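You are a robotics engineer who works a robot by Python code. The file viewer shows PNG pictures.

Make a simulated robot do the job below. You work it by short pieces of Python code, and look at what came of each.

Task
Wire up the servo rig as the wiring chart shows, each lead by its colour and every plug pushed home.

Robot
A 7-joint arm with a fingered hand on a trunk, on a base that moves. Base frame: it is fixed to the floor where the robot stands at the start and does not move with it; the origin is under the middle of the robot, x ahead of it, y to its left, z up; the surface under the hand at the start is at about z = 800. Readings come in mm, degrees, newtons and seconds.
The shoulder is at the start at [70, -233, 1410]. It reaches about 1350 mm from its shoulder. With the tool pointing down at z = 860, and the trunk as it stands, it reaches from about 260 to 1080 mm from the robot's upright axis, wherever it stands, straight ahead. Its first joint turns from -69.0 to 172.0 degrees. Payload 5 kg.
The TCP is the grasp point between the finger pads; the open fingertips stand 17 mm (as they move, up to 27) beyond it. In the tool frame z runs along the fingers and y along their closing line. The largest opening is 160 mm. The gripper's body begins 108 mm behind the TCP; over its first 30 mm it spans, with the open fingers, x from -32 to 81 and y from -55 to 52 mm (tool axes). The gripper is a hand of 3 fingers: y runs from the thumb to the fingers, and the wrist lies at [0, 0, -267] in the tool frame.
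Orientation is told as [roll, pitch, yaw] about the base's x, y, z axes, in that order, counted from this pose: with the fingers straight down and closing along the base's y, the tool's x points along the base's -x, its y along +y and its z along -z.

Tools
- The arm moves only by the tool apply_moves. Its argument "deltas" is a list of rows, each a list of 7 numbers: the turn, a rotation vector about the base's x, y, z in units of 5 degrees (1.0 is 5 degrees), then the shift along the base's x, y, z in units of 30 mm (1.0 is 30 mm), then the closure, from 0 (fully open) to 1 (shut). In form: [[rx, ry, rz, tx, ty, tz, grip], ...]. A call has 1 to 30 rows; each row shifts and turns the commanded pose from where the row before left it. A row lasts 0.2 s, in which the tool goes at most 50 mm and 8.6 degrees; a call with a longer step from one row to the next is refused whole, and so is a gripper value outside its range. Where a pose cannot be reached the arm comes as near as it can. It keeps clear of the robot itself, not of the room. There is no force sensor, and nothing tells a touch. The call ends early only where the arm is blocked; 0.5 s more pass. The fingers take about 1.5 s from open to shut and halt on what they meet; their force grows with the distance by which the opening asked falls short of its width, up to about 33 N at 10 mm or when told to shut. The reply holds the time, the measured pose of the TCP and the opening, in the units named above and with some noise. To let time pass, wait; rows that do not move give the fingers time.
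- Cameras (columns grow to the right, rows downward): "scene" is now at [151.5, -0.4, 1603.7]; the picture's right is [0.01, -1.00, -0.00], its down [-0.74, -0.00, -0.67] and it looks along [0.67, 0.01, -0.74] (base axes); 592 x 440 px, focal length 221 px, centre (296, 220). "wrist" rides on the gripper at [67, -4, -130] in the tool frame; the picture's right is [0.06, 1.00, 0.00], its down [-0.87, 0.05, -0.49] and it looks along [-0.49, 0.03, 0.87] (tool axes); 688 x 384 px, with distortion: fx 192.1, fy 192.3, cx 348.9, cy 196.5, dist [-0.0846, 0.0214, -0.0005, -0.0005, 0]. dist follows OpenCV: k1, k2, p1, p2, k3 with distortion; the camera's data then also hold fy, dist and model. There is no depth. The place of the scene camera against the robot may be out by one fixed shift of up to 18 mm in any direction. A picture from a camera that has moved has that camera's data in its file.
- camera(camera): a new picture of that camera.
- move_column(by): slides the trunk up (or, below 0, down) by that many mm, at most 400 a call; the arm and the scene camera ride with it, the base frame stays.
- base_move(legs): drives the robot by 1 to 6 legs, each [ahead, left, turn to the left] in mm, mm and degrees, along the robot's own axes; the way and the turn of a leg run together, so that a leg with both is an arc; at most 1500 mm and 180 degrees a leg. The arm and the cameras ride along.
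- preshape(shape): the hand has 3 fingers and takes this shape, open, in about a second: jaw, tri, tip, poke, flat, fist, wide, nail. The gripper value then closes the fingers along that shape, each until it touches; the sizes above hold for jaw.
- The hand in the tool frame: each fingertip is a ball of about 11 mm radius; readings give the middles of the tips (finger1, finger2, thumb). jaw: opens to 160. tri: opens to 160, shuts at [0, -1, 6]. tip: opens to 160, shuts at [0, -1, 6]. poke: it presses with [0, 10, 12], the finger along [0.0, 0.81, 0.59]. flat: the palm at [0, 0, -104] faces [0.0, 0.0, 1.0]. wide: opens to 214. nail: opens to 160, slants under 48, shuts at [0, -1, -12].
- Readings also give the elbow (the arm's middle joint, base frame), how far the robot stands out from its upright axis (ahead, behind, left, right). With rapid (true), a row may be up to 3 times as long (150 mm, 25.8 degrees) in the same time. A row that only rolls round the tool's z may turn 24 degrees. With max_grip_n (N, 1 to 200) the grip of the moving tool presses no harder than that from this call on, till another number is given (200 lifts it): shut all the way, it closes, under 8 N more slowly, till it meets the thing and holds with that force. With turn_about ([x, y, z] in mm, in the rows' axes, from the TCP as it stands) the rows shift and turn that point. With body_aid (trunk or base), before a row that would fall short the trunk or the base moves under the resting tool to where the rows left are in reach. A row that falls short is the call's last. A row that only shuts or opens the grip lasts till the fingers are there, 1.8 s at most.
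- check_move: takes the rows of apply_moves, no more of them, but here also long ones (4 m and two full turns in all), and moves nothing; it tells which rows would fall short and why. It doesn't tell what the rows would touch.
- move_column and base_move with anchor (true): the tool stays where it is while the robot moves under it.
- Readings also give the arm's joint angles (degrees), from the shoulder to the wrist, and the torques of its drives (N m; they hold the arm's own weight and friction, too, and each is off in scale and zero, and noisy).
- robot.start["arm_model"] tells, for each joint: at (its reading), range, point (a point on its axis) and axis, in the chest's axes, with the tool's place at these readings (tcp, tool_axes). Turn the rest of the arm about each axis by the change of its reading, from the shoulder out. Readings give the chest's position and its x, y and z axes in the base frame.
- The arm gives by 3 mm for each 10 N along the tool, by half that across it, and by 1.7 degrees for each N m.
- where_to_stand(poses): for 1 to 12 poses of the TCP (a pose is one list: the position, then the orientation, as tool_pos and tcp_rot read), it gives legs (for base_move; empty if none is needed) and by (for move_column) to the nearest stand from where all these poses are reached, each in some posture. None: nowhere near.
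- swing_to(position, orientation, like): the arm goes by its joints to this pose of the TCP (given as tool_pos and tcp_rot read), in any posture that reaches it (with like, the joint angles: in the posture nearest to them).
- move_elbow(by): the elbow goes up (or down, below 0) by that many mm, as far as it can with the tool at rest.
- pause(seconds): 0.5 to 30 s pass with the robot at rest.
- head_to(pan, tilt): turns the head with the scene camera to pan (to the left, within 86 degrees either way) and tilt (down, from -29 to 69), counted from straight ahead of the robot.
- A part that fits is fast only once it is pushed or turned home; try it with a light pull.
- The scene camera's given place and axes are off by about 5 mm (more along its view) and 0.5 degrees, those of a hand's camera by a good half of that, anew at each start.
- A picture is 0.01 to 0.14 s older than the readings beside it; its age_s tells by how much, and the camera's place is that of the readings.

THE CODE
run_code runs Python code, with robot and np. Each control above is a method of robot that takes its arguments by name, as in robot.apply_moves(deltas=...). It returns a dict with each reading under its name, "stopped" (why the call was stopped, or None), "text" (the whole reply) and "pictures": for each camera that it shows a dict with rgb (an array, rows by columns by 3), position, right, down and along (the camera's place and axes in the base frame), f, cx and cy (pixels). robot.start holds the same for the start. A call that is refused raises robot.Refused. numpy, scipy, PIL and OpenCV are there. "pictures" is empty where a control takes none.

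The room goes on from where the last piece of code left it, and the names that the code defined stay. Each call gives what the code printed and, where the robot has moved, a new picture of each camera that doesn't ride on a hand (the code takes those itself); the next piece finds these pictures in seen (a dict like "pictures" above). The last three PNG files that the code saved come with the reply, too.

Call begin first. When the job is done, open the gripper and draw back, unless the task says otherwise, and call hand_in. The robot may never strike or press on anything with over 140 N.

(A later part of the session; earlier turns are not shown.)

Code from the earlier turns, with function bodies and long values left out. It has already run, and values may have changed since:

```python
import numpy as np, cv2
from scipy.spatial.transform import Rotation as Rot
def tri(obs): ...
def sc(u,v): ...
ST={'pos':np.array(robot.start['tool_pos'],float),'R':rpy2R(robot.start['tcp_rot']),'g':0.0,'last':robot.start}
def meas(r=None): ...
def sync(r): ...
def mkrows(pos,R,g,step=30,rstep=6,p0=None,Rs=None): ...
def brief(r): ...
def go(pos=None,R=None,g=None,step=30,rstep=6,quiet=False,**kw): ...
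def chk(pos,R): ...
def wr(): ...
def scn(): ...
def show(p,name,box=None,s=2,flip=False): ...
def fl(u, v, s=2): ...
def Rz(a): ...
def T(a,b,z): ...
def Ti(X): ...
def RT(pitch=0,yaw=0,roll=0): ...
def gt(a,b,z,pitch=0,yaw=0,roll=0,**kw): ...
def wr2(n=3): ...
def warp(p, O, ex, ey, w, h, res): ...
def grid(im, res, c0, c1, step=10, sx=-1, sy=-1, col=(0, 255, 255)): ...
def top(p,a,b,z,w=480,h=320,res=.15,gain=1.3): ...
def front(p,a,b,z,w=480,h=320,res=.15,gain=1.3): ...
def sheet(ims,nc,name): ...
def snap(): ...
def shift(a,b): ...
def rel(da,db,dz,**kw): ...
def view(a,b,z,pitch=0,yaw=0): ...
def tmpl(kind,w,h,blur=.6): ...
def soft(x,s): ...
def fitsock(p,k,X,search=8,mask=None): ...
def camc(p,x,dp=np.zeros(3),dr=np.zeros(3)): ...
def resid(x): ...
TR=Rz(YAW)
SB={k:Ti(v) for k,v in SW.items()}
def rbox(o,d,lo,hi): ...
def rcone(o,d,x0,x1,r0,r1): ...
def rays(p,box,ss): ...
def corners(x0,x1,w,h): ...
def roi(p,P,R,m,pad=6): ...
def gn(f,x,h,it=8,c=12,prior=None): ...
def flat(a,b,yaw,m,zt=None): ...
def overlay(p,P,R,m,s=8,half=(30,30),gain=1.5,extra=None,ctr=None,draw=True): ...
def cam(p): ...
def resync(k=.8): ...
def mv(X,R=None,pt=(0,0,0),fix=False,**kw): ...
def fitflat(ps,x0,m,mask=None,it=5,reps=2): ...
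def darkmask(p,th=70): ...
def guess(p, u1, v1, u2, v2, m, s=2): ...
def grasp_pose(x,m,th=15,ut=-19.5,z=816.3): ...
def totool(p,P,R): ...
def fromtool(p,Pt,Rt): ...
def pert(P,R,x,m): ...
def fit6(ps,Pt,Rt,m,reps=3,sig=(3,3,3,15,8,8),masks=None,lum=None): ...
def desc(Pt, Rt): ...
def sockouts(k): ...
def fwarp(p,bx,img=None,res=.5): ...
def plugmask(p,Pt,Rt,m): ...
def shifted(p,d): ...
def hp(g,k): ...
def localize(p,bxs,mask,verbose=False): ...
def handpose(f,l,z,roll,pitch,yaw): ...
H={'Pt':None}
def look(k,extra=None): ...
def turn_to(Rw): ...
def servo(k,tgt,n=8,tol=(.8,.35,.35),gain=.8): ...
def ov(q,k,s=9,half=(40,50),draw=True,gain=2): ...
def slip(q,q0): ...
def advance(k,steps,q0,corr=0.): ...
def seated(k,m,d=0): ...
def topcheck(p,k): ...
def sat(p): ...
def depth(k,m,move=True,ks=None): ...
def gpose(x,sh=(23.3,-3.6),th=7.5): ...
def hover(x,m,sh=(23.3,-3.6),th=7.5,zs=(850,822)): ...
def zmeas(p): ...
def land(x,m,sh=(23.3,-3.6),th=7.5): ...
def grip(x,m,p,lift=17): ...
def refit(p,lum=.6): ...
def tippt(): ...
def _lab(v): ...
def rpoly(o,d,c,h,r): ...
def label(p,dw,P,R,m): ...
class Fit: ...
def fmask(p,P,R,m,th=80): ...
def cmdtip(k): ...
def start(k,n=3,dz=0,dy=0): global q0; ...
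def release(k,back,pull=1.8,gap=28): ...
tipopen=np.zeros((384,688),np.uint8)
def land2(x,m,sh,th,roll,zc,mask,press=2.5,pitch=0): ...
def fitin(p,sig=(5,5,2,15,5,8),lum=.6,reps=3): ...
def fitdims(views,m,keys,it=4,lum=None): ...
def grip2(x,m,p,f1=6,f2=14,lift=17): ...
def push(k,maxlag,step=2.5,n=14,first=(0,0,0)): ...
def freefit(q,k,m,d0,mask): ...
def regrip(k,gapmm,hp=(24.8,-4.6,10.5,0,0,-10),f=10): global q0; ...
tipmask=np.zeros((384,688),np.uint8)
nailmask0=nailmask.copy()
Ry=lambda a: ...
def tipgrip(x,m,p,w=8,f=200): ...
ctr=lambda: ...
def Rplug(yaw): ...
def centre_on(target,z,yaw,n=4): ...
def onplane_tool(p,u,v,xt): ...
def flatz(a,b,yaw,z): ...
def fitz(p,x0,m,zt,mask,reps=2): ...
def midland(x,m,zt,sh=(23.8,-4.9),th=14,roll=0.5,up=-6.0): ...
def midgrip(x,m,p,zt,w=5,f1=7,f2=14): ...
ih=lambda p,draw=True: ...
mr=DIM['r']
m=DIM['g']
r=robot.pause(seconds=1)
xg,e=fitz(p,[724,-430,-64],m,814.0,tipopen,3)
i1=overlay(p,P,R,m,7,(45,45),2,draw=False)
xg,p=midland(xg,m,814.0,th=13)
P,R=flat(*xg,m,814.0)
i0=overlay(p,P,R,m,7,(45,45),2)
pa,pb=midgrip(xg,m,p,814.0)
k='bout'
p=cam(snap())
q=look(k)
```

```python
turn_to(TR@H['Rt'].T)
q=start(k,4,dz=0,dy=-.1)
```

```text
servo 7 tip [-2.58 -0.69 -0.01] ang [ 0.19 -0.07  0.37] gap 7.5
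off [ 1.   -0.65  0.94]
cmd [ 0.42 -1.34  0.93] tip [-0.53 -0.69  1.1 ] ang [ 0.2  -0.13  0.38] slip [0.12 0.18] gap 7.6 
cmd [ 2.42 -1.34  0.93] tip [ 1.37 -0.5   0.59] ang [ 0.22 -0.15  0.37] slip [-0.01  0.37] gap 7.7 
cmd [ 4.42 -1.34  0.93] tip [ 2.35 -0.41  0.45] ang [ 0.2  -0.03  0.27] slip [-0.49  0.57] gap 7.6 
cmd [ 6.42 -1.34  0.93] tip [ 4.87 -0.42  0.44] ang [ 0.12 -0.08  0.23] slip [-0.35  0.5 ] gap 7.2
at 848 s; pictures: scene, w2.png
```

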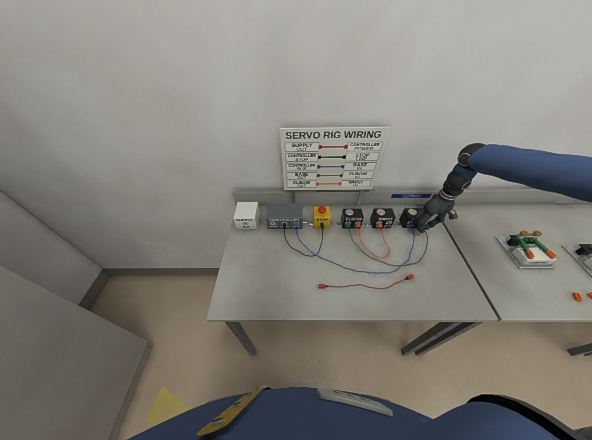

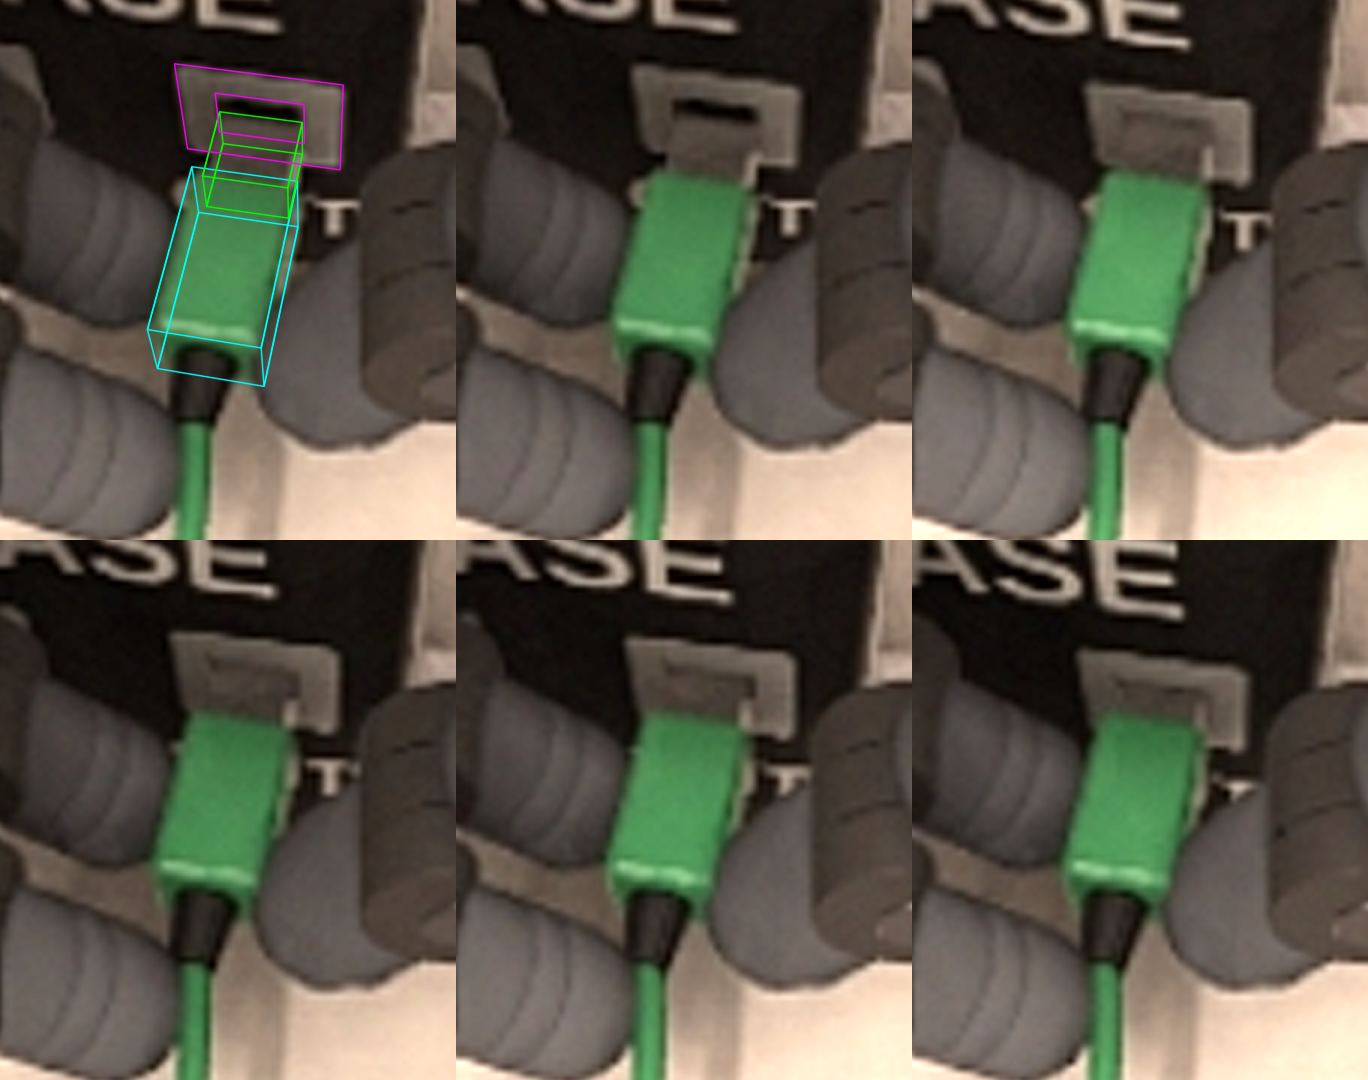

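```python
q,lag=push(k,5.8,step=2,n=8,first=(0,.3,0))
show(q,'w1.png',flip=True)
```

```text
cmd [ 8.42 -1.04  0.93] tip [ 5.87 -0.44 -0.34] ang [ 0.24 -0.06  0.39] slip [-0.61  0.92] gap 7.2 
cmd [10.42 -1.04  0.93] tip [ 7.39 -0.52 -0.64] ang [0.13 0.13 0.38] slip [-0.76  1.35] gap 6.1 
cmd [12.42 -1.04  0.93] tip [10.2  -0.7  -0.32] ang [0.13 0.13 0.41] slip [-0.81  4.24] gap 6.9 
cmd [14.42 -1.04  0.93] tip [10.38 -0.61 -0.41] ang [0.11 0.16 0.38] slip [-0.7   4.44] gap 6.8 
cmd [16.42 -1.04  0.93] tip [13.45 -0.88 -0.11] ang [0.14 0.   0.26] slip [-1.37  7.3 ] gap 6.8 
cmd [18.42 -1.04  0.93] tip [15.26 -0.93 -0.83] ang [0.07 0.29 0.36] slip [-1.74  8.63] gap 6.8 
cmd [20.42 -1.04  0.93] tip [15.32 -0.93 -0.87] ang [0.08 0.28 0.42] slip [-1.76  8.71] gap 6.8 
cmd [22.42 -1.04  0.93] tip [15.11 -1.29 -0.02] ang [0.17 0.18 0.53] slip [-1.87  9.14] gap 6.9 
lag 6.314229668319626 [76.9, 0.62, 21.02, -6.58, 4.96, -1.58, -0.23]
at 854 s; pictures: scene, w2.png, w1.png
```

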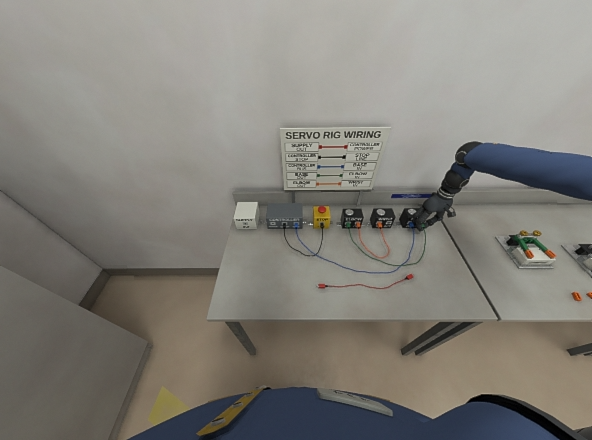

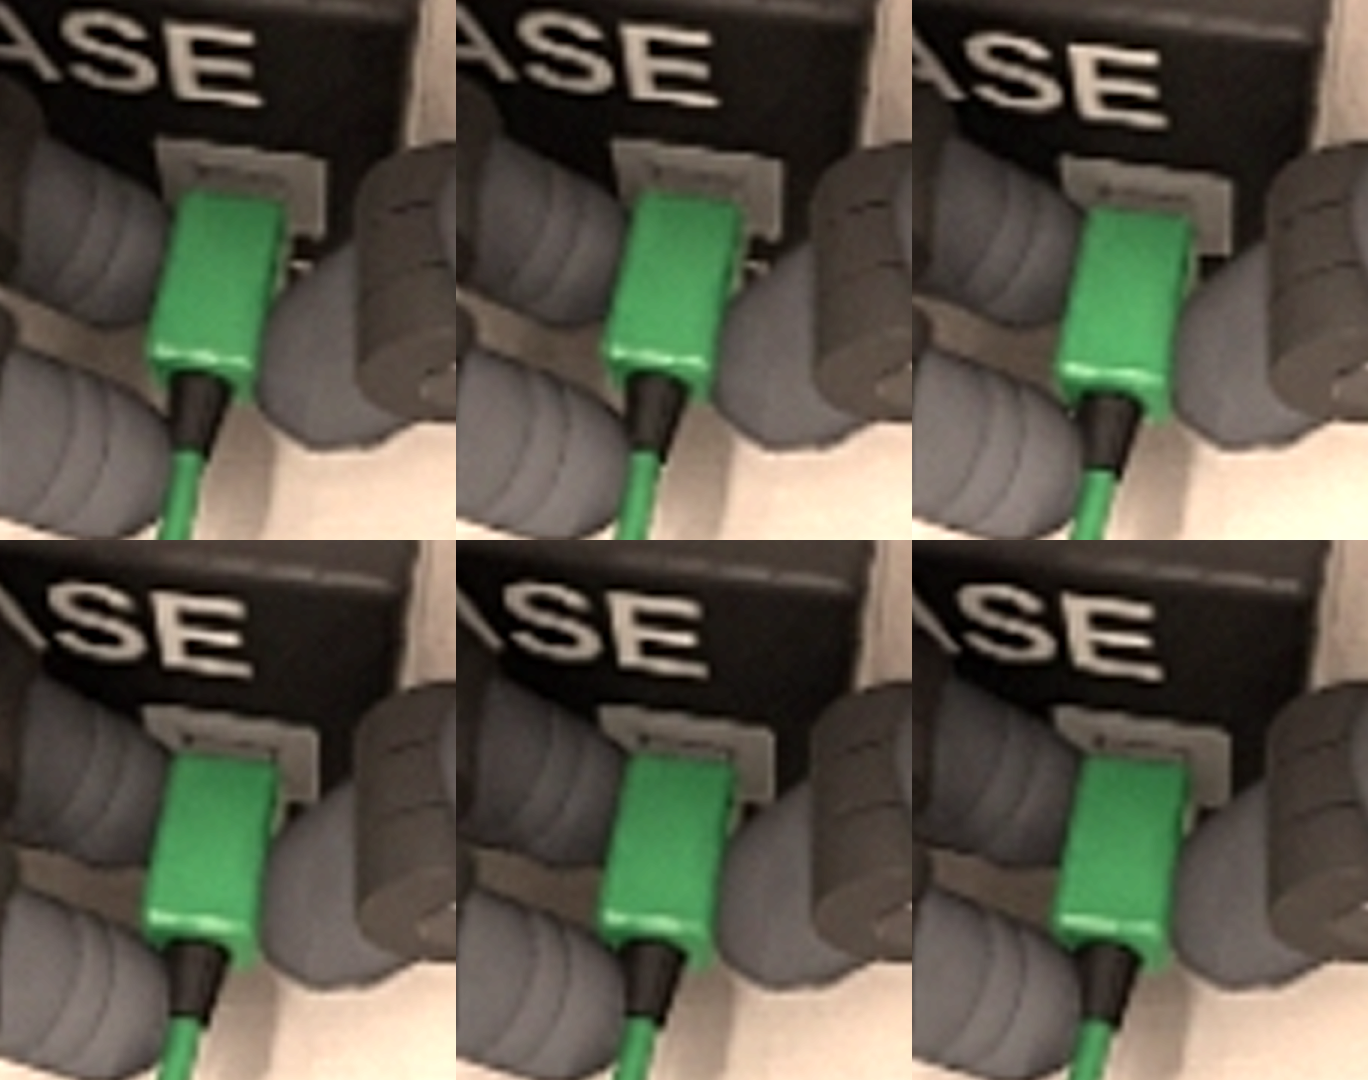

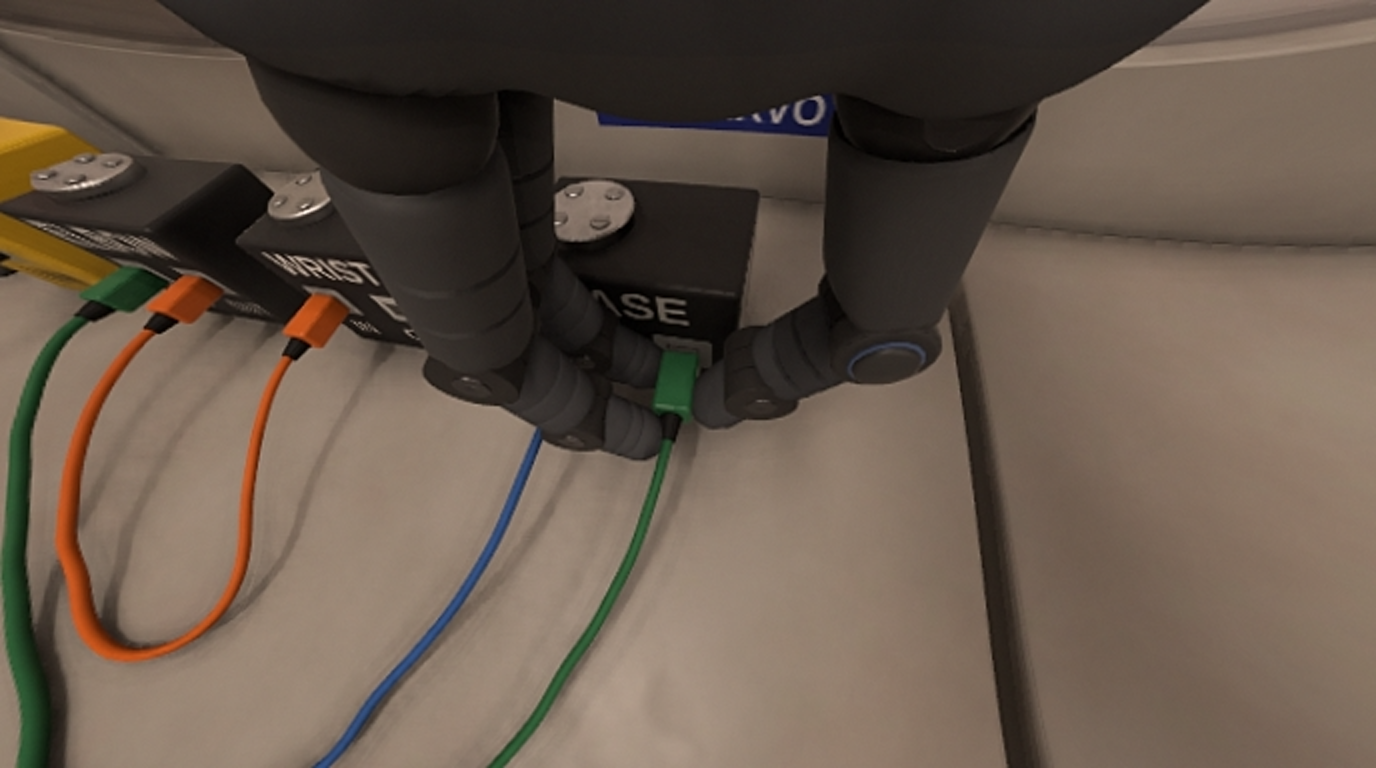

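```python
rel(-5.5,0,0,quiet=True,step=2)
r=go(g=1-15/160,quiet=True); print(r['finger_gap'],r['fingertips'])
r=rel(-10.5,0,0,quiet=True,step=2); print(r['finger_gap'],r['fingertips'])
q=look(k); print(q['tip'],q['ang'])
x,e=freefit(q,k,m,-5,tipmask); print(x,e)
Pp,Rp=T(*(SB[k]+[x[0],0,0])),TR@Rot.from_euler('yz',x[1:],degrees=True).as_matrix()
print(desc(*totool(q,Pp,Rp)))
sheet([overlay(q,Pp,Rp,m,9,(40,45),2,sockouts(k)),overlay(q,Pp,Rp,m,9,(40,45),2,draw=False)],2,'w2.png')
```

```text
14.7 [[15.1, 18.3, 6.7], [-14.7, 17.5, 5.9], [0.5, -19.9, 4.9]]
15.8 [[15.1, 18.3, 6.7], [-15.4, 19.3, 5.7], [0.5, -19.9, 4.9]]
[ 7.23 -0.1  -0.71] [0.23 0.15 0.14]
[-3.18  0.84  0.71] 3.067924366915052
[25.61 -2.42 -4.96 -4.08  0.03 -8.07]
at 857 s; pictures: scene, w2.png
```

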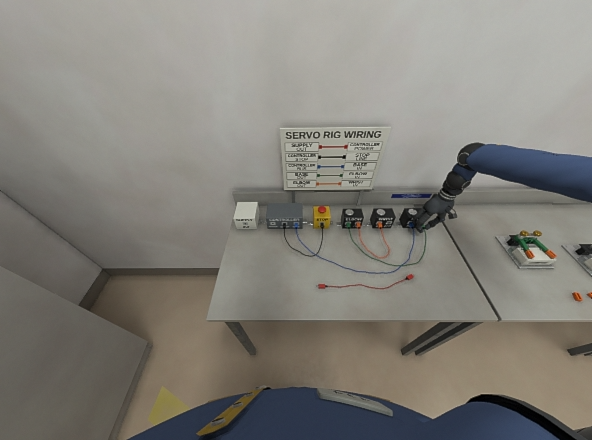

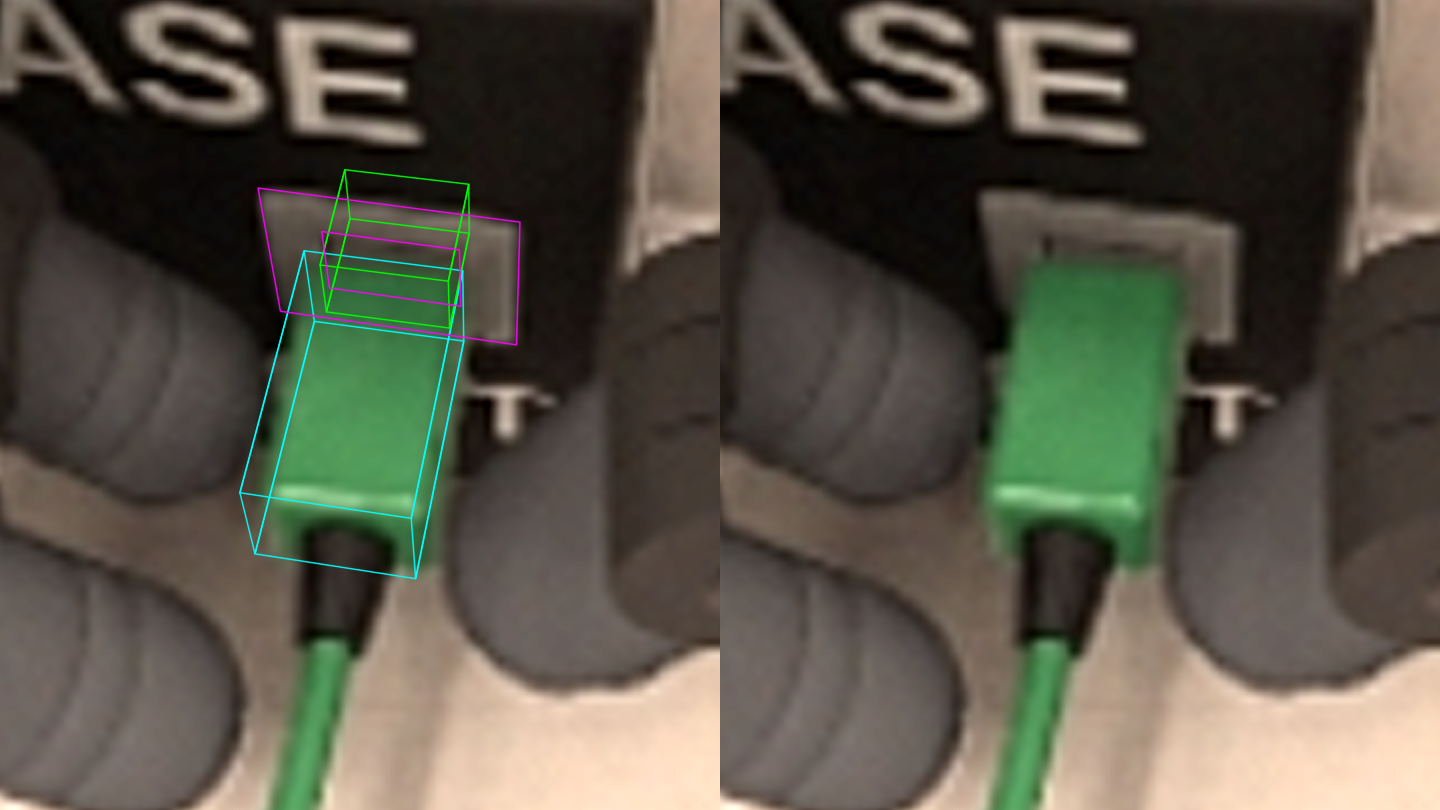

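```python
def pose5(x): return T(*(SB[k]+[x[0],x[3],x[4]])),TR@Rot.from_euler('yz',x[1:3],degrees=True).as_matrix()
def fit5(q,x):
    x=np.array(x,float); mm=dict(m,Ln=.01)
    for rep in range(3):
        F=Fit(q,*pose5(x),mm,tipmask,lum=.6); x,e=gn(lambda x:F.res(*pose5(x),mm),x,[.25,1,.8,.25,.25],it=6,prior=(np.array([-3.5,0,2,0,0]),[4,3,5,1,.4]))
    return x,e
x,e=fit5(q,[-3.5,1,4,-.5,0]); print(x,e)
i0=overlay(q,*pose5(x),m,6,(38,45),2,sockouts(k))
H['Pt'],H['Rt']=handpose(25.8,-3.4,-5.4,-3,0,-10); Ln=m['Ln']; gapmm=-x[0]
print('off now',cmdtip(k)-look(k)['tip'])
turn_to(TR@H['Rt'].T)
q=servo(k,[Ln-gapmm,0,0],tol=(.7,.45,.5)); ST['off']=cmdtip(k)-q['tip']; print(ST['off'])
sheet([i0,ov(q,k,6,(38,45)),ov(q,k,6,(38,45),draw=False)],3,'w2.png')
```

```text
[-2.96  0.08  2.29 -0.17 -0.  ] 1.5653599266276788
off now [-0.85 -0.96  1.67]
servo 2 tip [ 8.65  0.29 -0.12] ang [0.09 0.27 0.07] gap 15.3
[ 0.2  -1.44  0.42]
at 859 s; pictures: scene, w2.png
```

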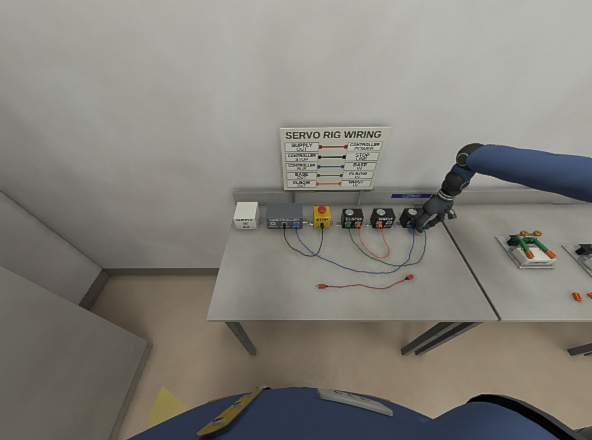

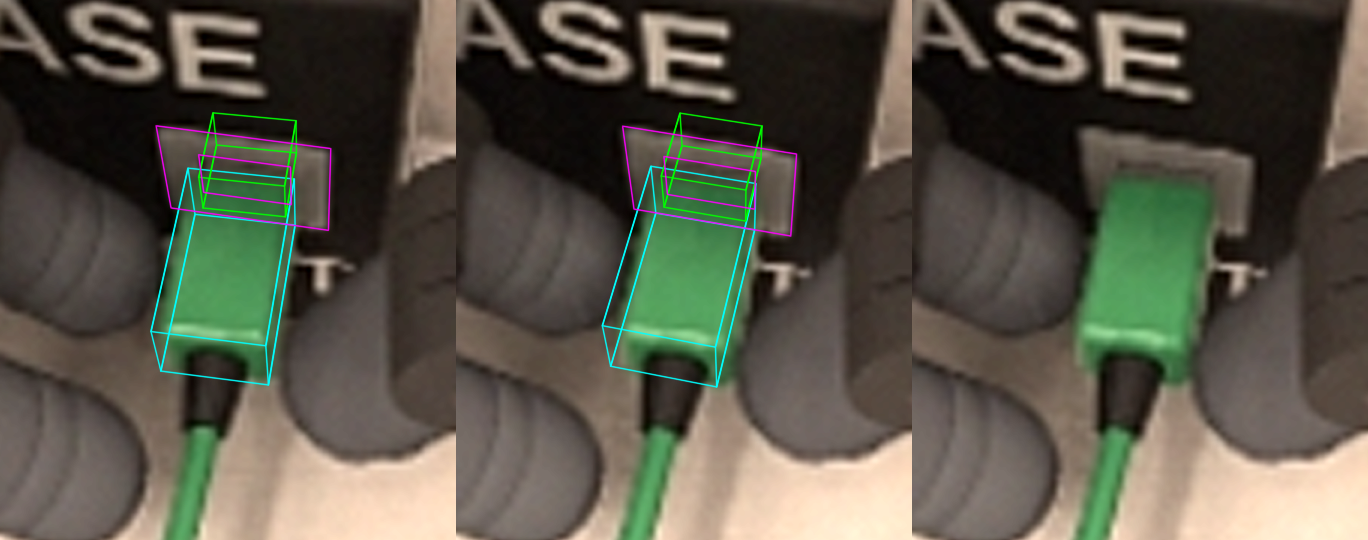

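```python
go(g=1-3/160,max_grip_n=24,quiet=True); r=robot.pause(seconds=1); ST['last']=r; q0=look(k); print(r['finger_gap'],r['fingertips'],q0['tip'],ST['off'])
x,e=fit5(q0,[-3,0,1,0,0]); print(x,e)
i0=ov(q0,k,6,(38,45)); ims=[i0]
for i in range(6):
    q,im=advance(k,[1.7],q0); ims+=im
    lag=(cmdtip(k)-ST['off']-q['tip'])[0]; x,e=fit5(q,x); print('  lag',lag,'plug',x,e)
    if lag>6 or abs(slip(q,q0)[1])>3: break
sheet(ims[:1]+ims[-5:],3,'w2.png')
```

```text
6.3 [[15.7, 9.7, 5.9], [-15.4, 13.0, 6.6], [0.0, -16.7, 4.8]] [ 8.2   0.71 -0.94] [ 0.2  -1.44  0.42]
[-3.32  0.05  2.39 -0.29 -0.  ] 1.3533980689295606
cmd [10.55 -1.15  0.3 ] tip [ 8.39  0.26 -0.98] ang [-0.08  0.32  0.05] slip [-0.44  0.11] gap 6.3 
  lag 1.9593432360450151 plug [-3.28 -0.1   2.56 -0.18 -0.01] 1.3821412986433148
cmd [12.25 -1.15  0.3 ] tip [ 8.46  0.21 -1.05] ang [-0.08  0.4   0.06] slip [-0.5   0.31] gap 6.3 
  lag 3.5850120296152 plug [-3.21 -0.01  2.62 -0.14 -0.01] 1.370779998448901
cmd [13.95 -1.15  0.3 ] tip [ 8.98  0.1  -1.14] ang [0.02 0.54 0.07] slip [-0.8   0.45] gap 6.3 
  lag 4.764294069051402 plug [-3.11  0.1   1.91 -0.15  0.01] 1.5146546732424426
cmd [15.65 -1.15  0.3 ] tip [ 9.29  0.01 -1.53] ang [0.06 0.62 0.08] slip [-0.9   0.72] gap 6.2 
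  lag 6.157443713833686 plug [-2.97 -0.01  2.62 -0.26 -0.  ] 1.524049491671022
at 863 s; pictures: scene, w2.png
```

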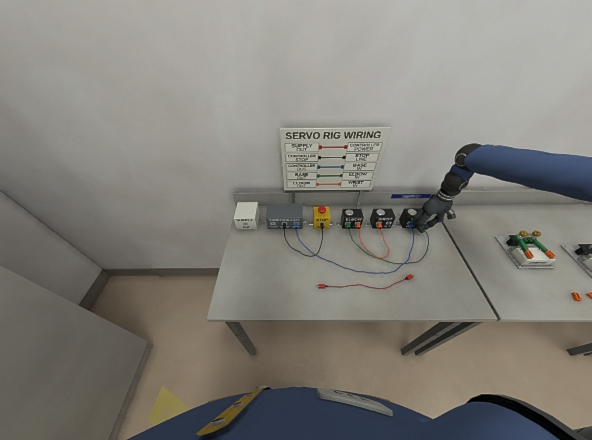

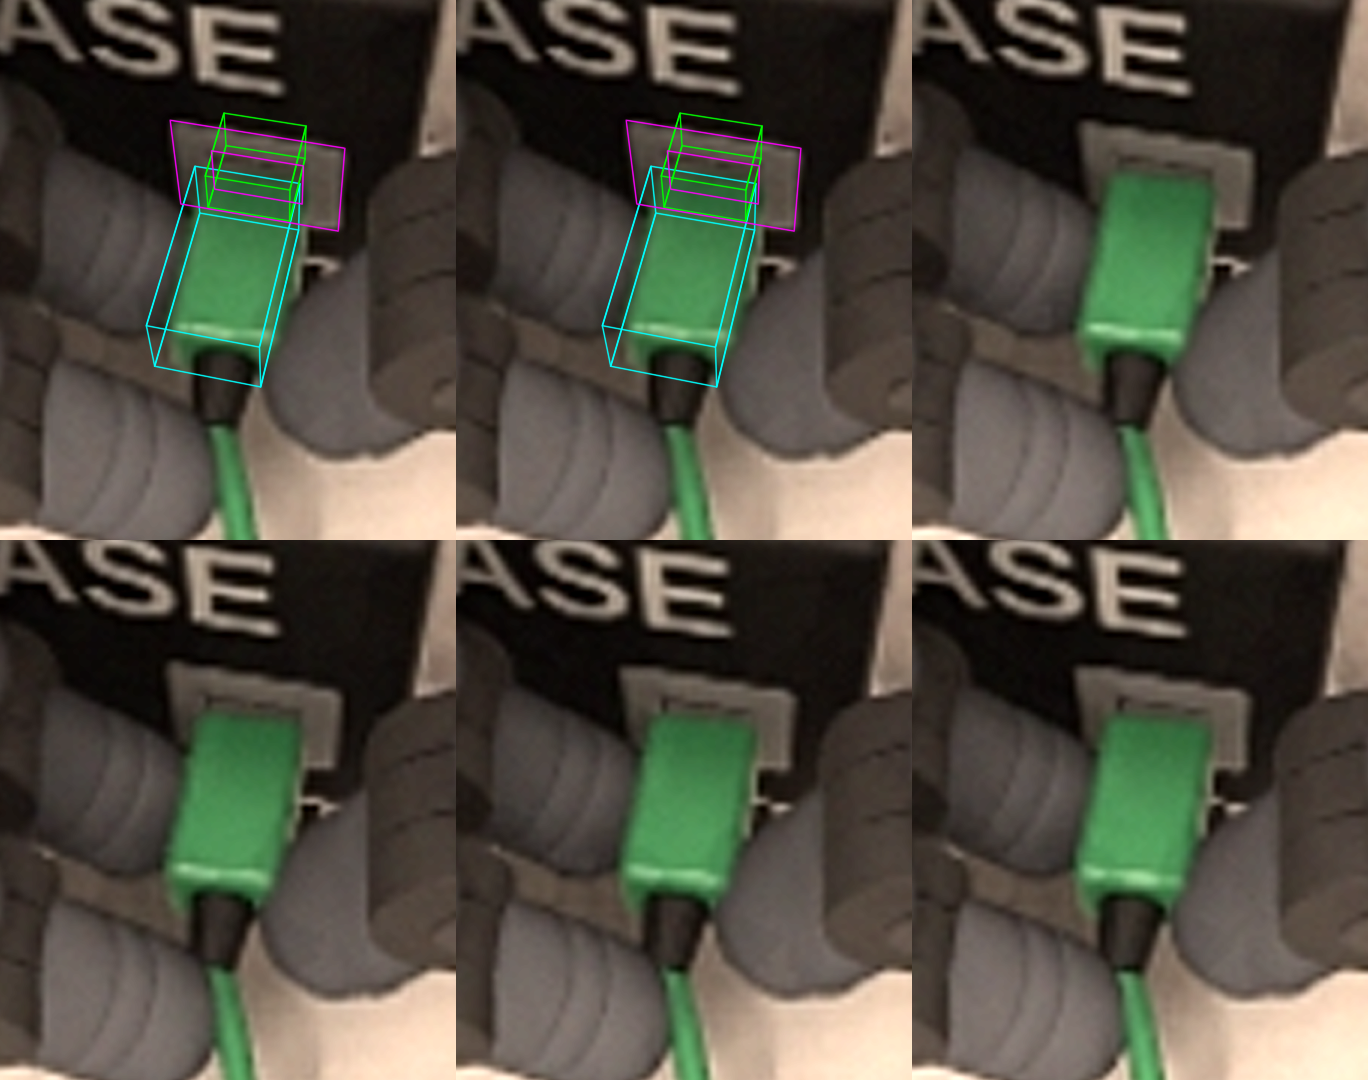

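```python
ims=[]
for d in ([-3,0,0],[0,1.2,0],[0,1.2,0]):
    q,im=advance(k,[d],q0); ims+=im
    lag=(cmdtip(k)-ST['off']-q['tip']); x,e=fit5(q,x); print('  lag',lag,'plug',x,e,ST['last']['fingertips'])
sheet(ims,3,'w2.png'); show(q,'w1.png',flip=True)
```

```text
cmd [12.65 -1.15  0.3 ] tip [ 9.22  0.13 -1.31] ang [0.03 0.55 0.06] slip [-0.82  0.51] gap 6.2 
  lag [3.23 0.16 1.19] plug [-2.91 -0.06  2.47 -0.25 -0.01] 1.4989837702546611 [[14.5, 9.0, 6.8], [-15.4, 13.0, 6.6], [-0.1, -17.0, 3.9]]
cmd [12.65  0.05  0.3 ] tip [ 9.11  0.28 -1.13] ang [-0.03  0.52  0.04] slip [-0.73  0.43] gap 6.2 
  lag [3.34 1.21 1.01] plug [-2.82 -0.01  2.51 -0.13 -0.  ] 1.4846852885264141 [[14.5, 9.0, 6.8], [-15.4, 13.0, 6.6], [-0.1, -17.0, 3.9]]
cmd [12.65  1.25  0.3 ] tip [ 8.59  0.54 -0.27] ang [-0.07  0.46 -0.1 ] slip [-0.66  0.37] gap 6.3 
  lag [3.86 2.15 0.15] plug [-2.69  0.14  2.18 -0.19  0.  ] 1.4227612931462987 [[14.5, 9.0, 6.8], [-15.4, 13.0, 6.6], [-0.1, -17.0, 3.9]]
at 864 s; pictures: scene, w2.png, w1.png
```

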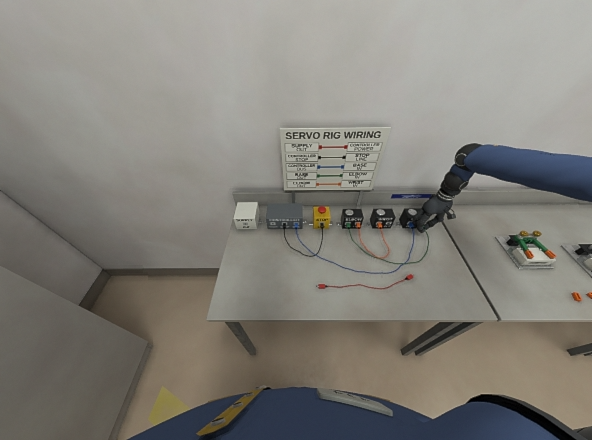

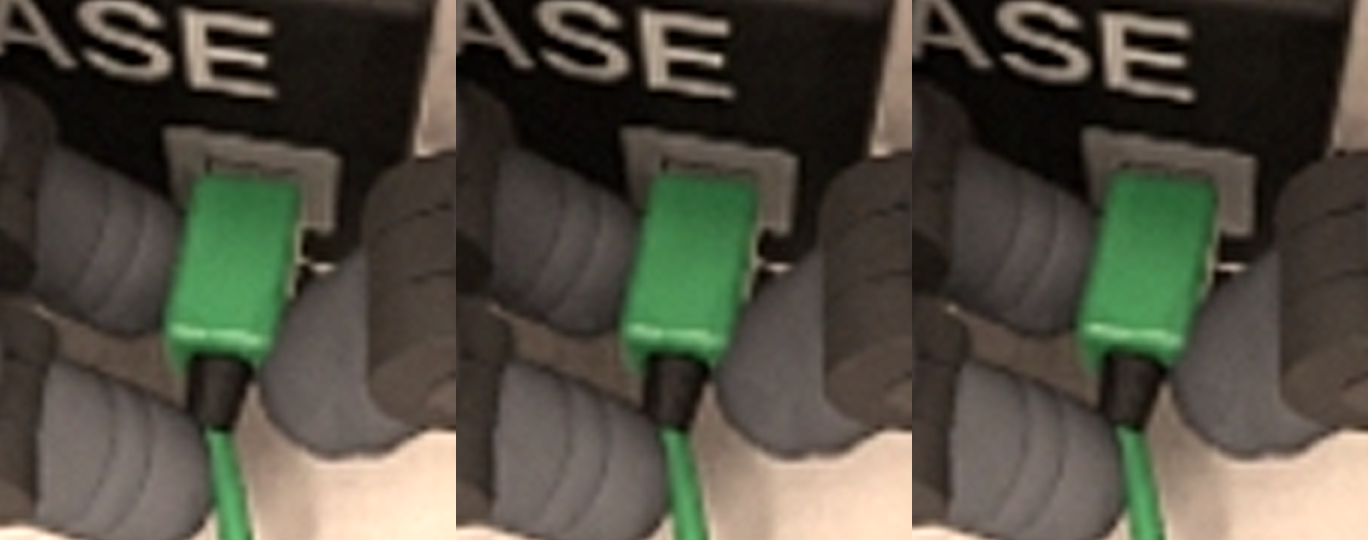

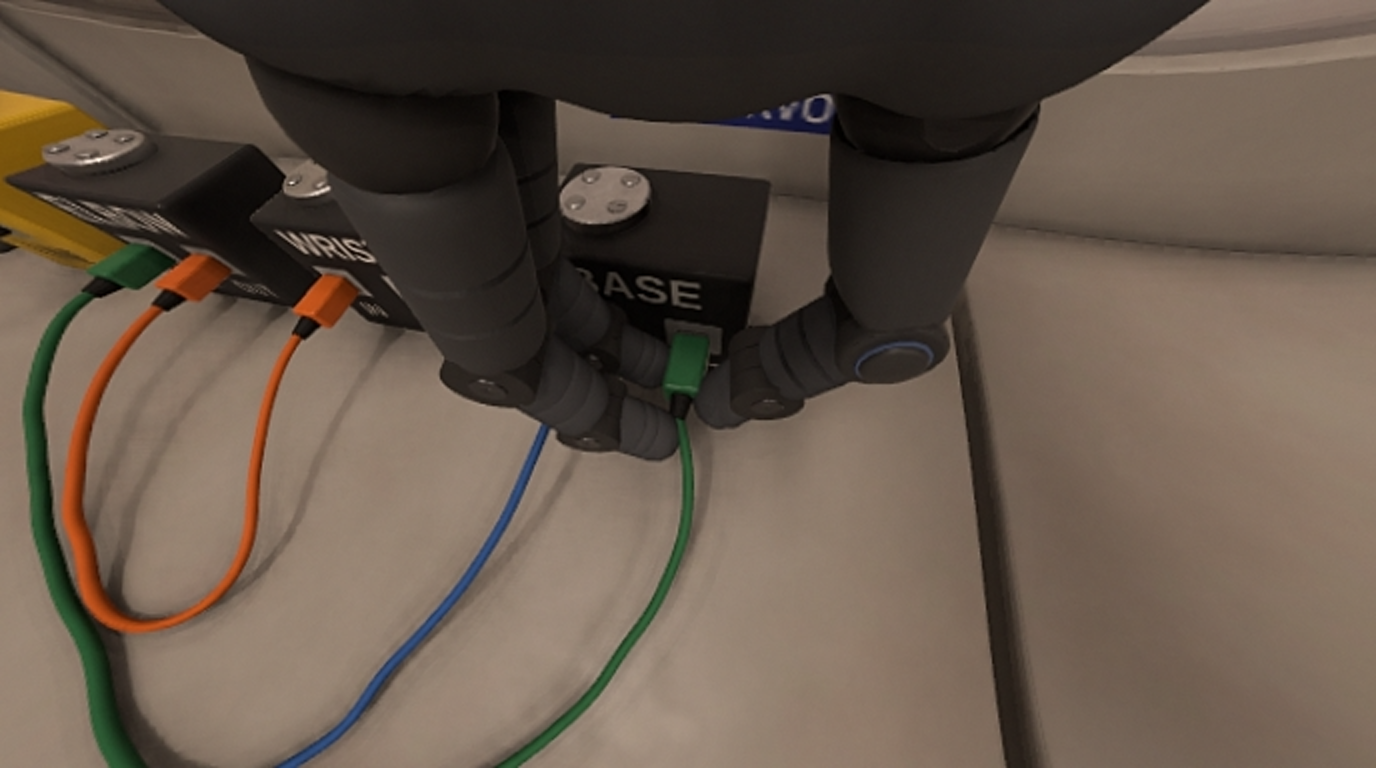

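```python
ims=[]
for i in range(5):
    q,im=advance(k,[[1.5,0,0]],q0); ims+=im
    lag=(cmdtip(k)-ST['off']-q['tip']); x,e=fit5(q,x); print('  lag',lag,'plug',x,e,ST['last']['joint torques'])
    if lag[0]>8 or abs(slip(q,q0)[1])>2.5: break
sheet(ims,3,'w2.png')
```

```text
cmd [14.15  1.25  0.3 ] tip [10.56  1.03 -0.4 ] ang [ 0.02  0.4  -0.04] slip [-0.6  0.4] gap 6.3 
  lag [3.39 1.66 0.29] plug [-0.67  0.21  1.91 -0.16  0.02] 1.2400364121719516 [69.01, 1.46, 17.13, -3.01, 3.33, 0.02, -0.63]
cmd [15.65  1.25  0.3 ] tip [10.8   0.84 -0.49] ang [ 0.06  0.42 -0.  ] slip [-0.68  0.46] gap 6.3 
  lag [4.65 1.84 0.37] plug [-0.54  0.08  2.57 -0.25  0.01] 1.3341143675845157 [71.2, 1.03, 19.69, -3.56, 3.83, -0.71, -0.64]
cmd [17.15  1.25  0.3 ] tip [11.3   0.76 -0.99] ang [ 0.02  0.64 -0.09] slip [-0.75  0.64] gap 6.3 
  lag [5.65 1.92 0.87] plug [-0.43  0.14  2.4  -0.2   0.01] 1.2150034889278845 [72.3, -1.14, 19.47, -5.24, 5.08, -1.32, -0.29]
cmd [18.65  1.25  0.3 ] tip [11.36  0.71 -1.01] ang [ 0.03  0.68 -0.09] slip [-0.75  0.64] gap 6.2 
  lag [7.09 1.98 0.89] plug [-0.37  0.18  2.71 -0.22  0.01] 1.2901875421095956 [73.01, 0.17, 19.71, -5.35, 5.36, -1.79, -0.43]
cmd [20.15  1.25  0.3 ] tip [11.72  0.81 -1.26] ang [0.02 0.79 0.01] slip [-0.85  0.87] gap 6.2 
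  lag [8.23 1.88 1.15] plug [-0.33  0.28  2.66 -0.17  0.03] 1.3634975955488173 [77.07, -3.09, 21.87, -5.65, 6.42, -1.59, -0.42]
at 866 s; pictures: scene, w2.png
```

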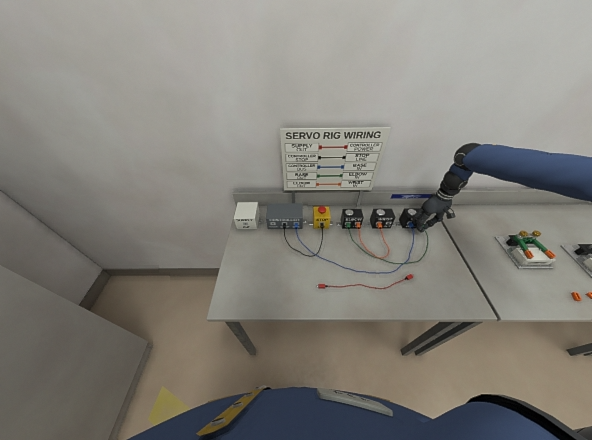

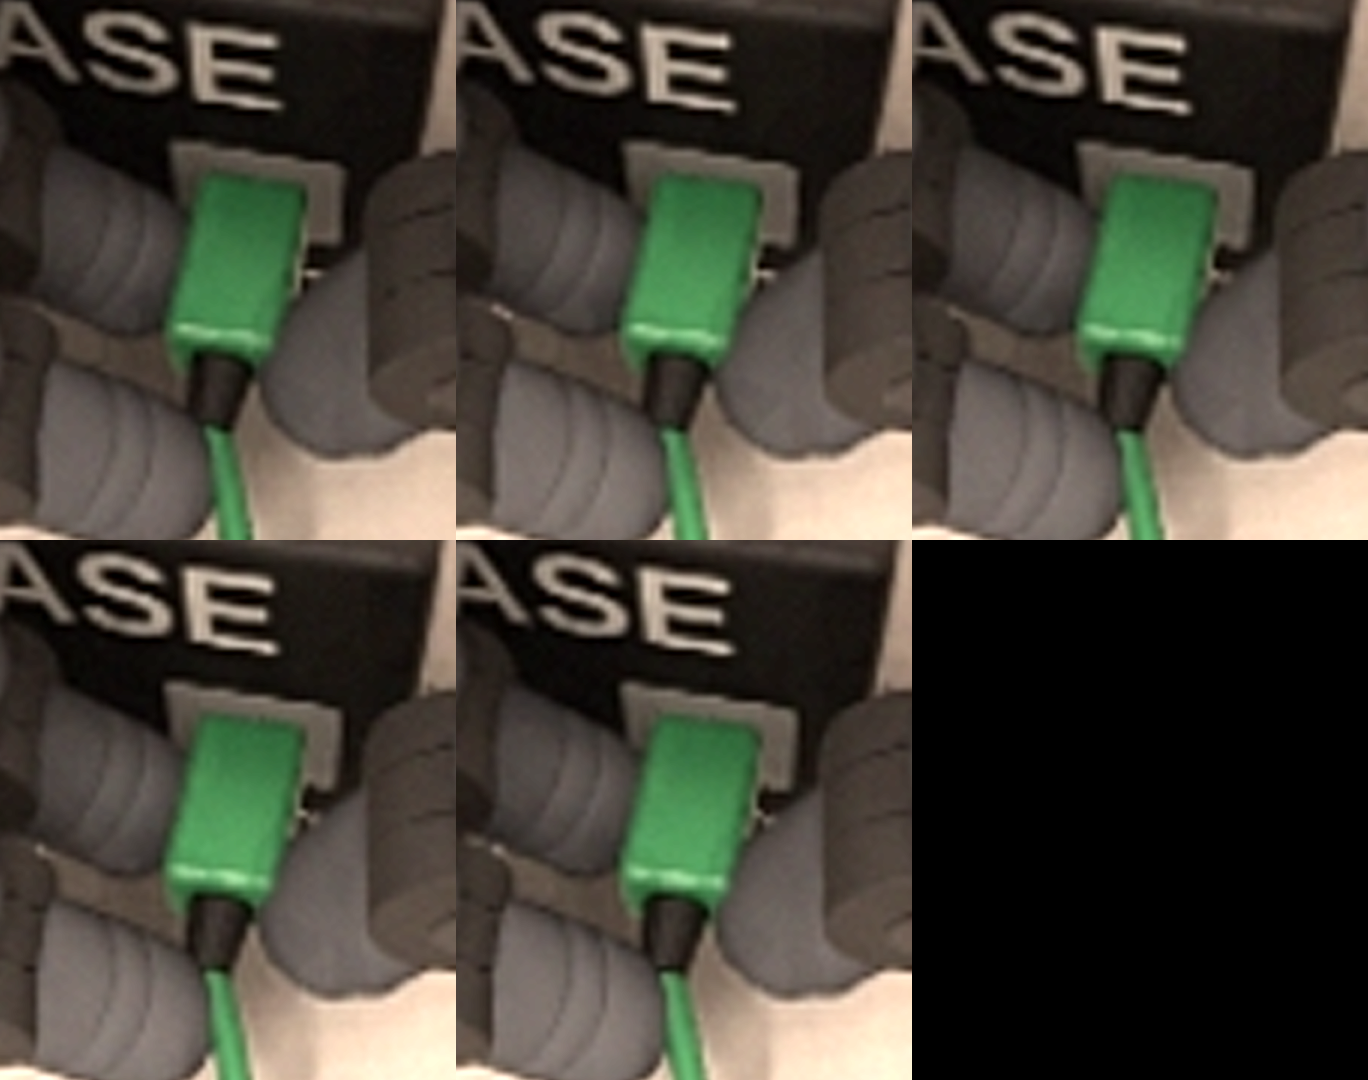

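```python
ims=[]
for d in ([-8.2,-1.2,0],[-2.5,0,0],[2.5,0,0]):
    q,im=advance(k,[d],q0); ims+=im
    x,e=fit5(q,x); print('  plug',x,e)
go(g=1-16/160,quiet=True); rel(-4,-.5,6,quiet=True,step=4); rel(-6,0,70,quiet=True,step=15)
go(g=1-27/160,max_grip_n=200,quiet=True)
mv([975,SB[k][1]-3,925],RT(0,0))
q,i1,i2=depth(k,m,move=False)
sheet(ims,3,'w1.png'); sheet([i1,i2],2,'w2.png'); show(q,'w3.png',flip=True)
```

```text
cmd [11.95  0.05  0.3 ] tip [11.41  1.06 -1.11] ang [-0.09  0.34 -0.07] slip [-0.75  0.22] gap 6.2 
  plug [-0.22  0.26  1.83 -0.12  0.01] 1.3614980911120476
cmd [9.45 0.05 0.3 ] tip [11.21  1.55 -1.01] ang [-0.03  0.23 -0.17] slip [-0.63 -0.14] gap 6.2 
  plug [-0.21  0.22  1.72  0.05  0.03] 1.2065766081647578
cmd [11.95  0.05  0.3 ] tip [11.21  1.52 -1.07] ang [-0.02  0.27 -0.11] slip [-0.75 -0.24] gap 6.2 
  plug [-0.16  0.2   2.02  0.06  0.03] 1.2716580138301135
pt [ 973.45 -543.86  923.4 ] rot [-0.1   0.   -0.16] gap 25.7 q [93.9, 55.7, -109.9, 78.3, -74.0, 4.9, 23.4] 
bout shoulder [-0.73  0.37  2.18] 3.6364118160270773
at 874 s; pictures: scene, w1.png, w2.png, w3.png
```

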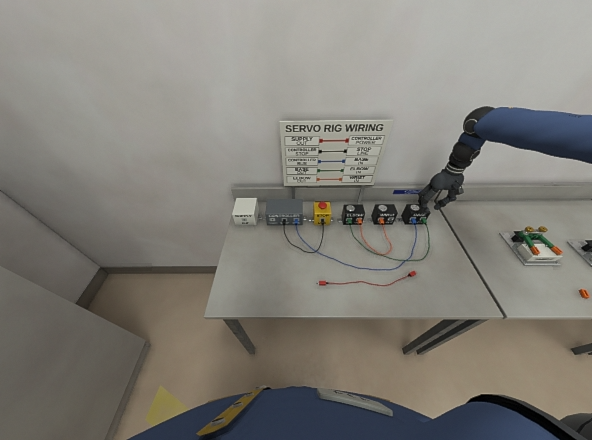

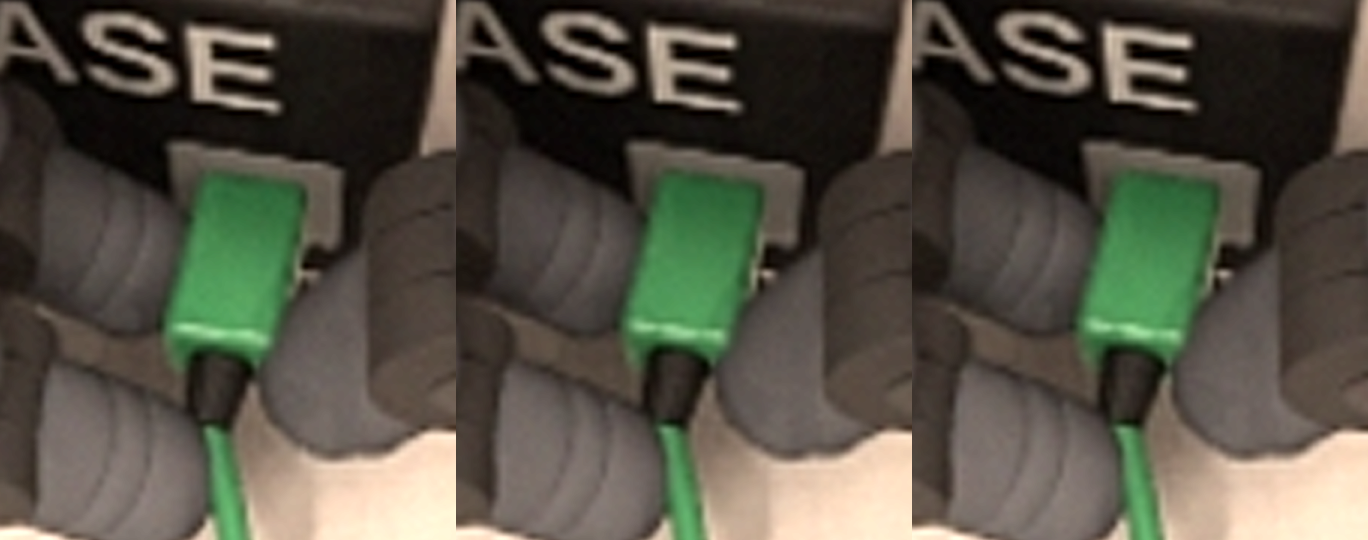

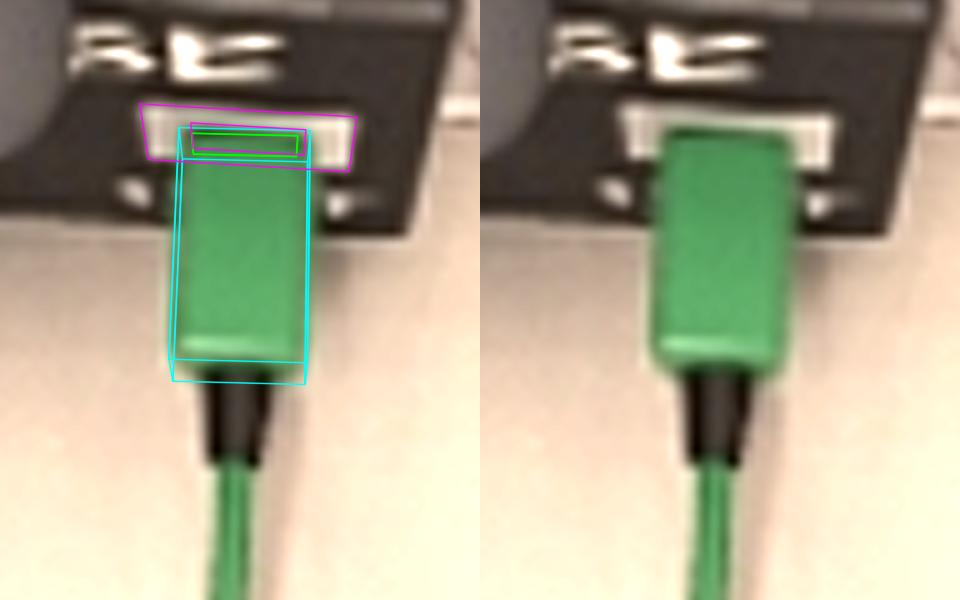

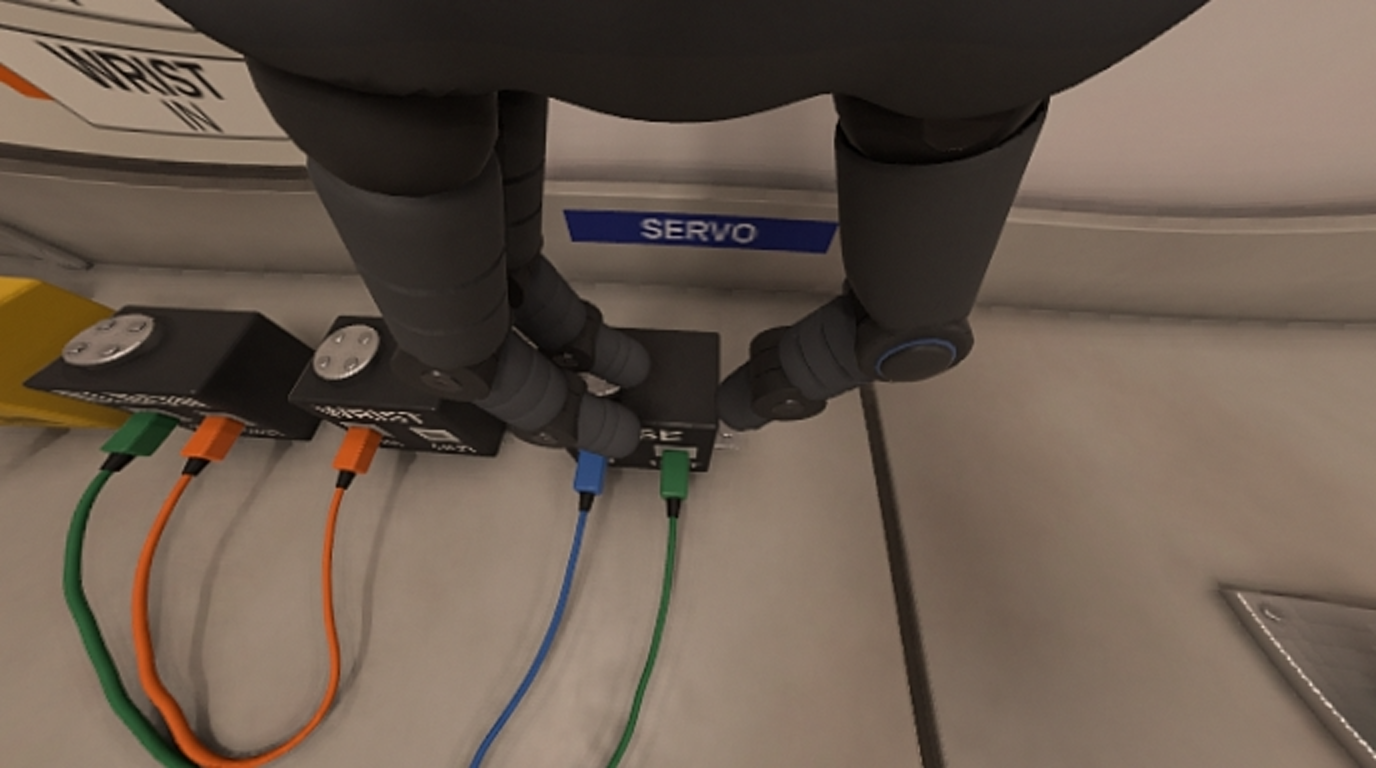

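```python
m=mr
mv([850,-480,950],RT(0,10),step=25)
mv([720,-200,950],RT(0,55),step=30,rstep=7)
r=robot.preshape(shape='nail'); ST['g']=0; ST['last']=r; nailmask=nailmask0
go(g=1-27/160,max_grip_n=200,quiet=True)
mv([690,-95,870],RT(0,100),step=25,rstep=7,fix=True)
p=cam(snap()); show(p,'w1.png',flip=True); print(ST['last']['fingertips'])
```

```text
pt [ 851.67 -476.82  949.  ] rot [-0.3   0.1  10.04] gap 25.7 q [99.7, 64.0, -114.1, 102.9, -74.4, 0.3, 28.5] 
pt [ 720.75 -200.67  948.9 ] rot [-0.1   0.1  54.84] gap 25.9 q [96.2, 47.3, -112.7, 128.1, -73.3, -8.1, 24.3] 
pt [689.4  -94.83 871.5 ] rot [ -0.1   -0.1  100.14] gap 28.5 q [88.2, 34.0, -115.3, 125.4, -69.0, -16.5, -11.1] 
[[15.2, 23.3, -12.0], [-14.6, 23.8, -11.8], [-0.4, -25.7, -12.8]]
at 885 s; pictures: scene, w1.png
```

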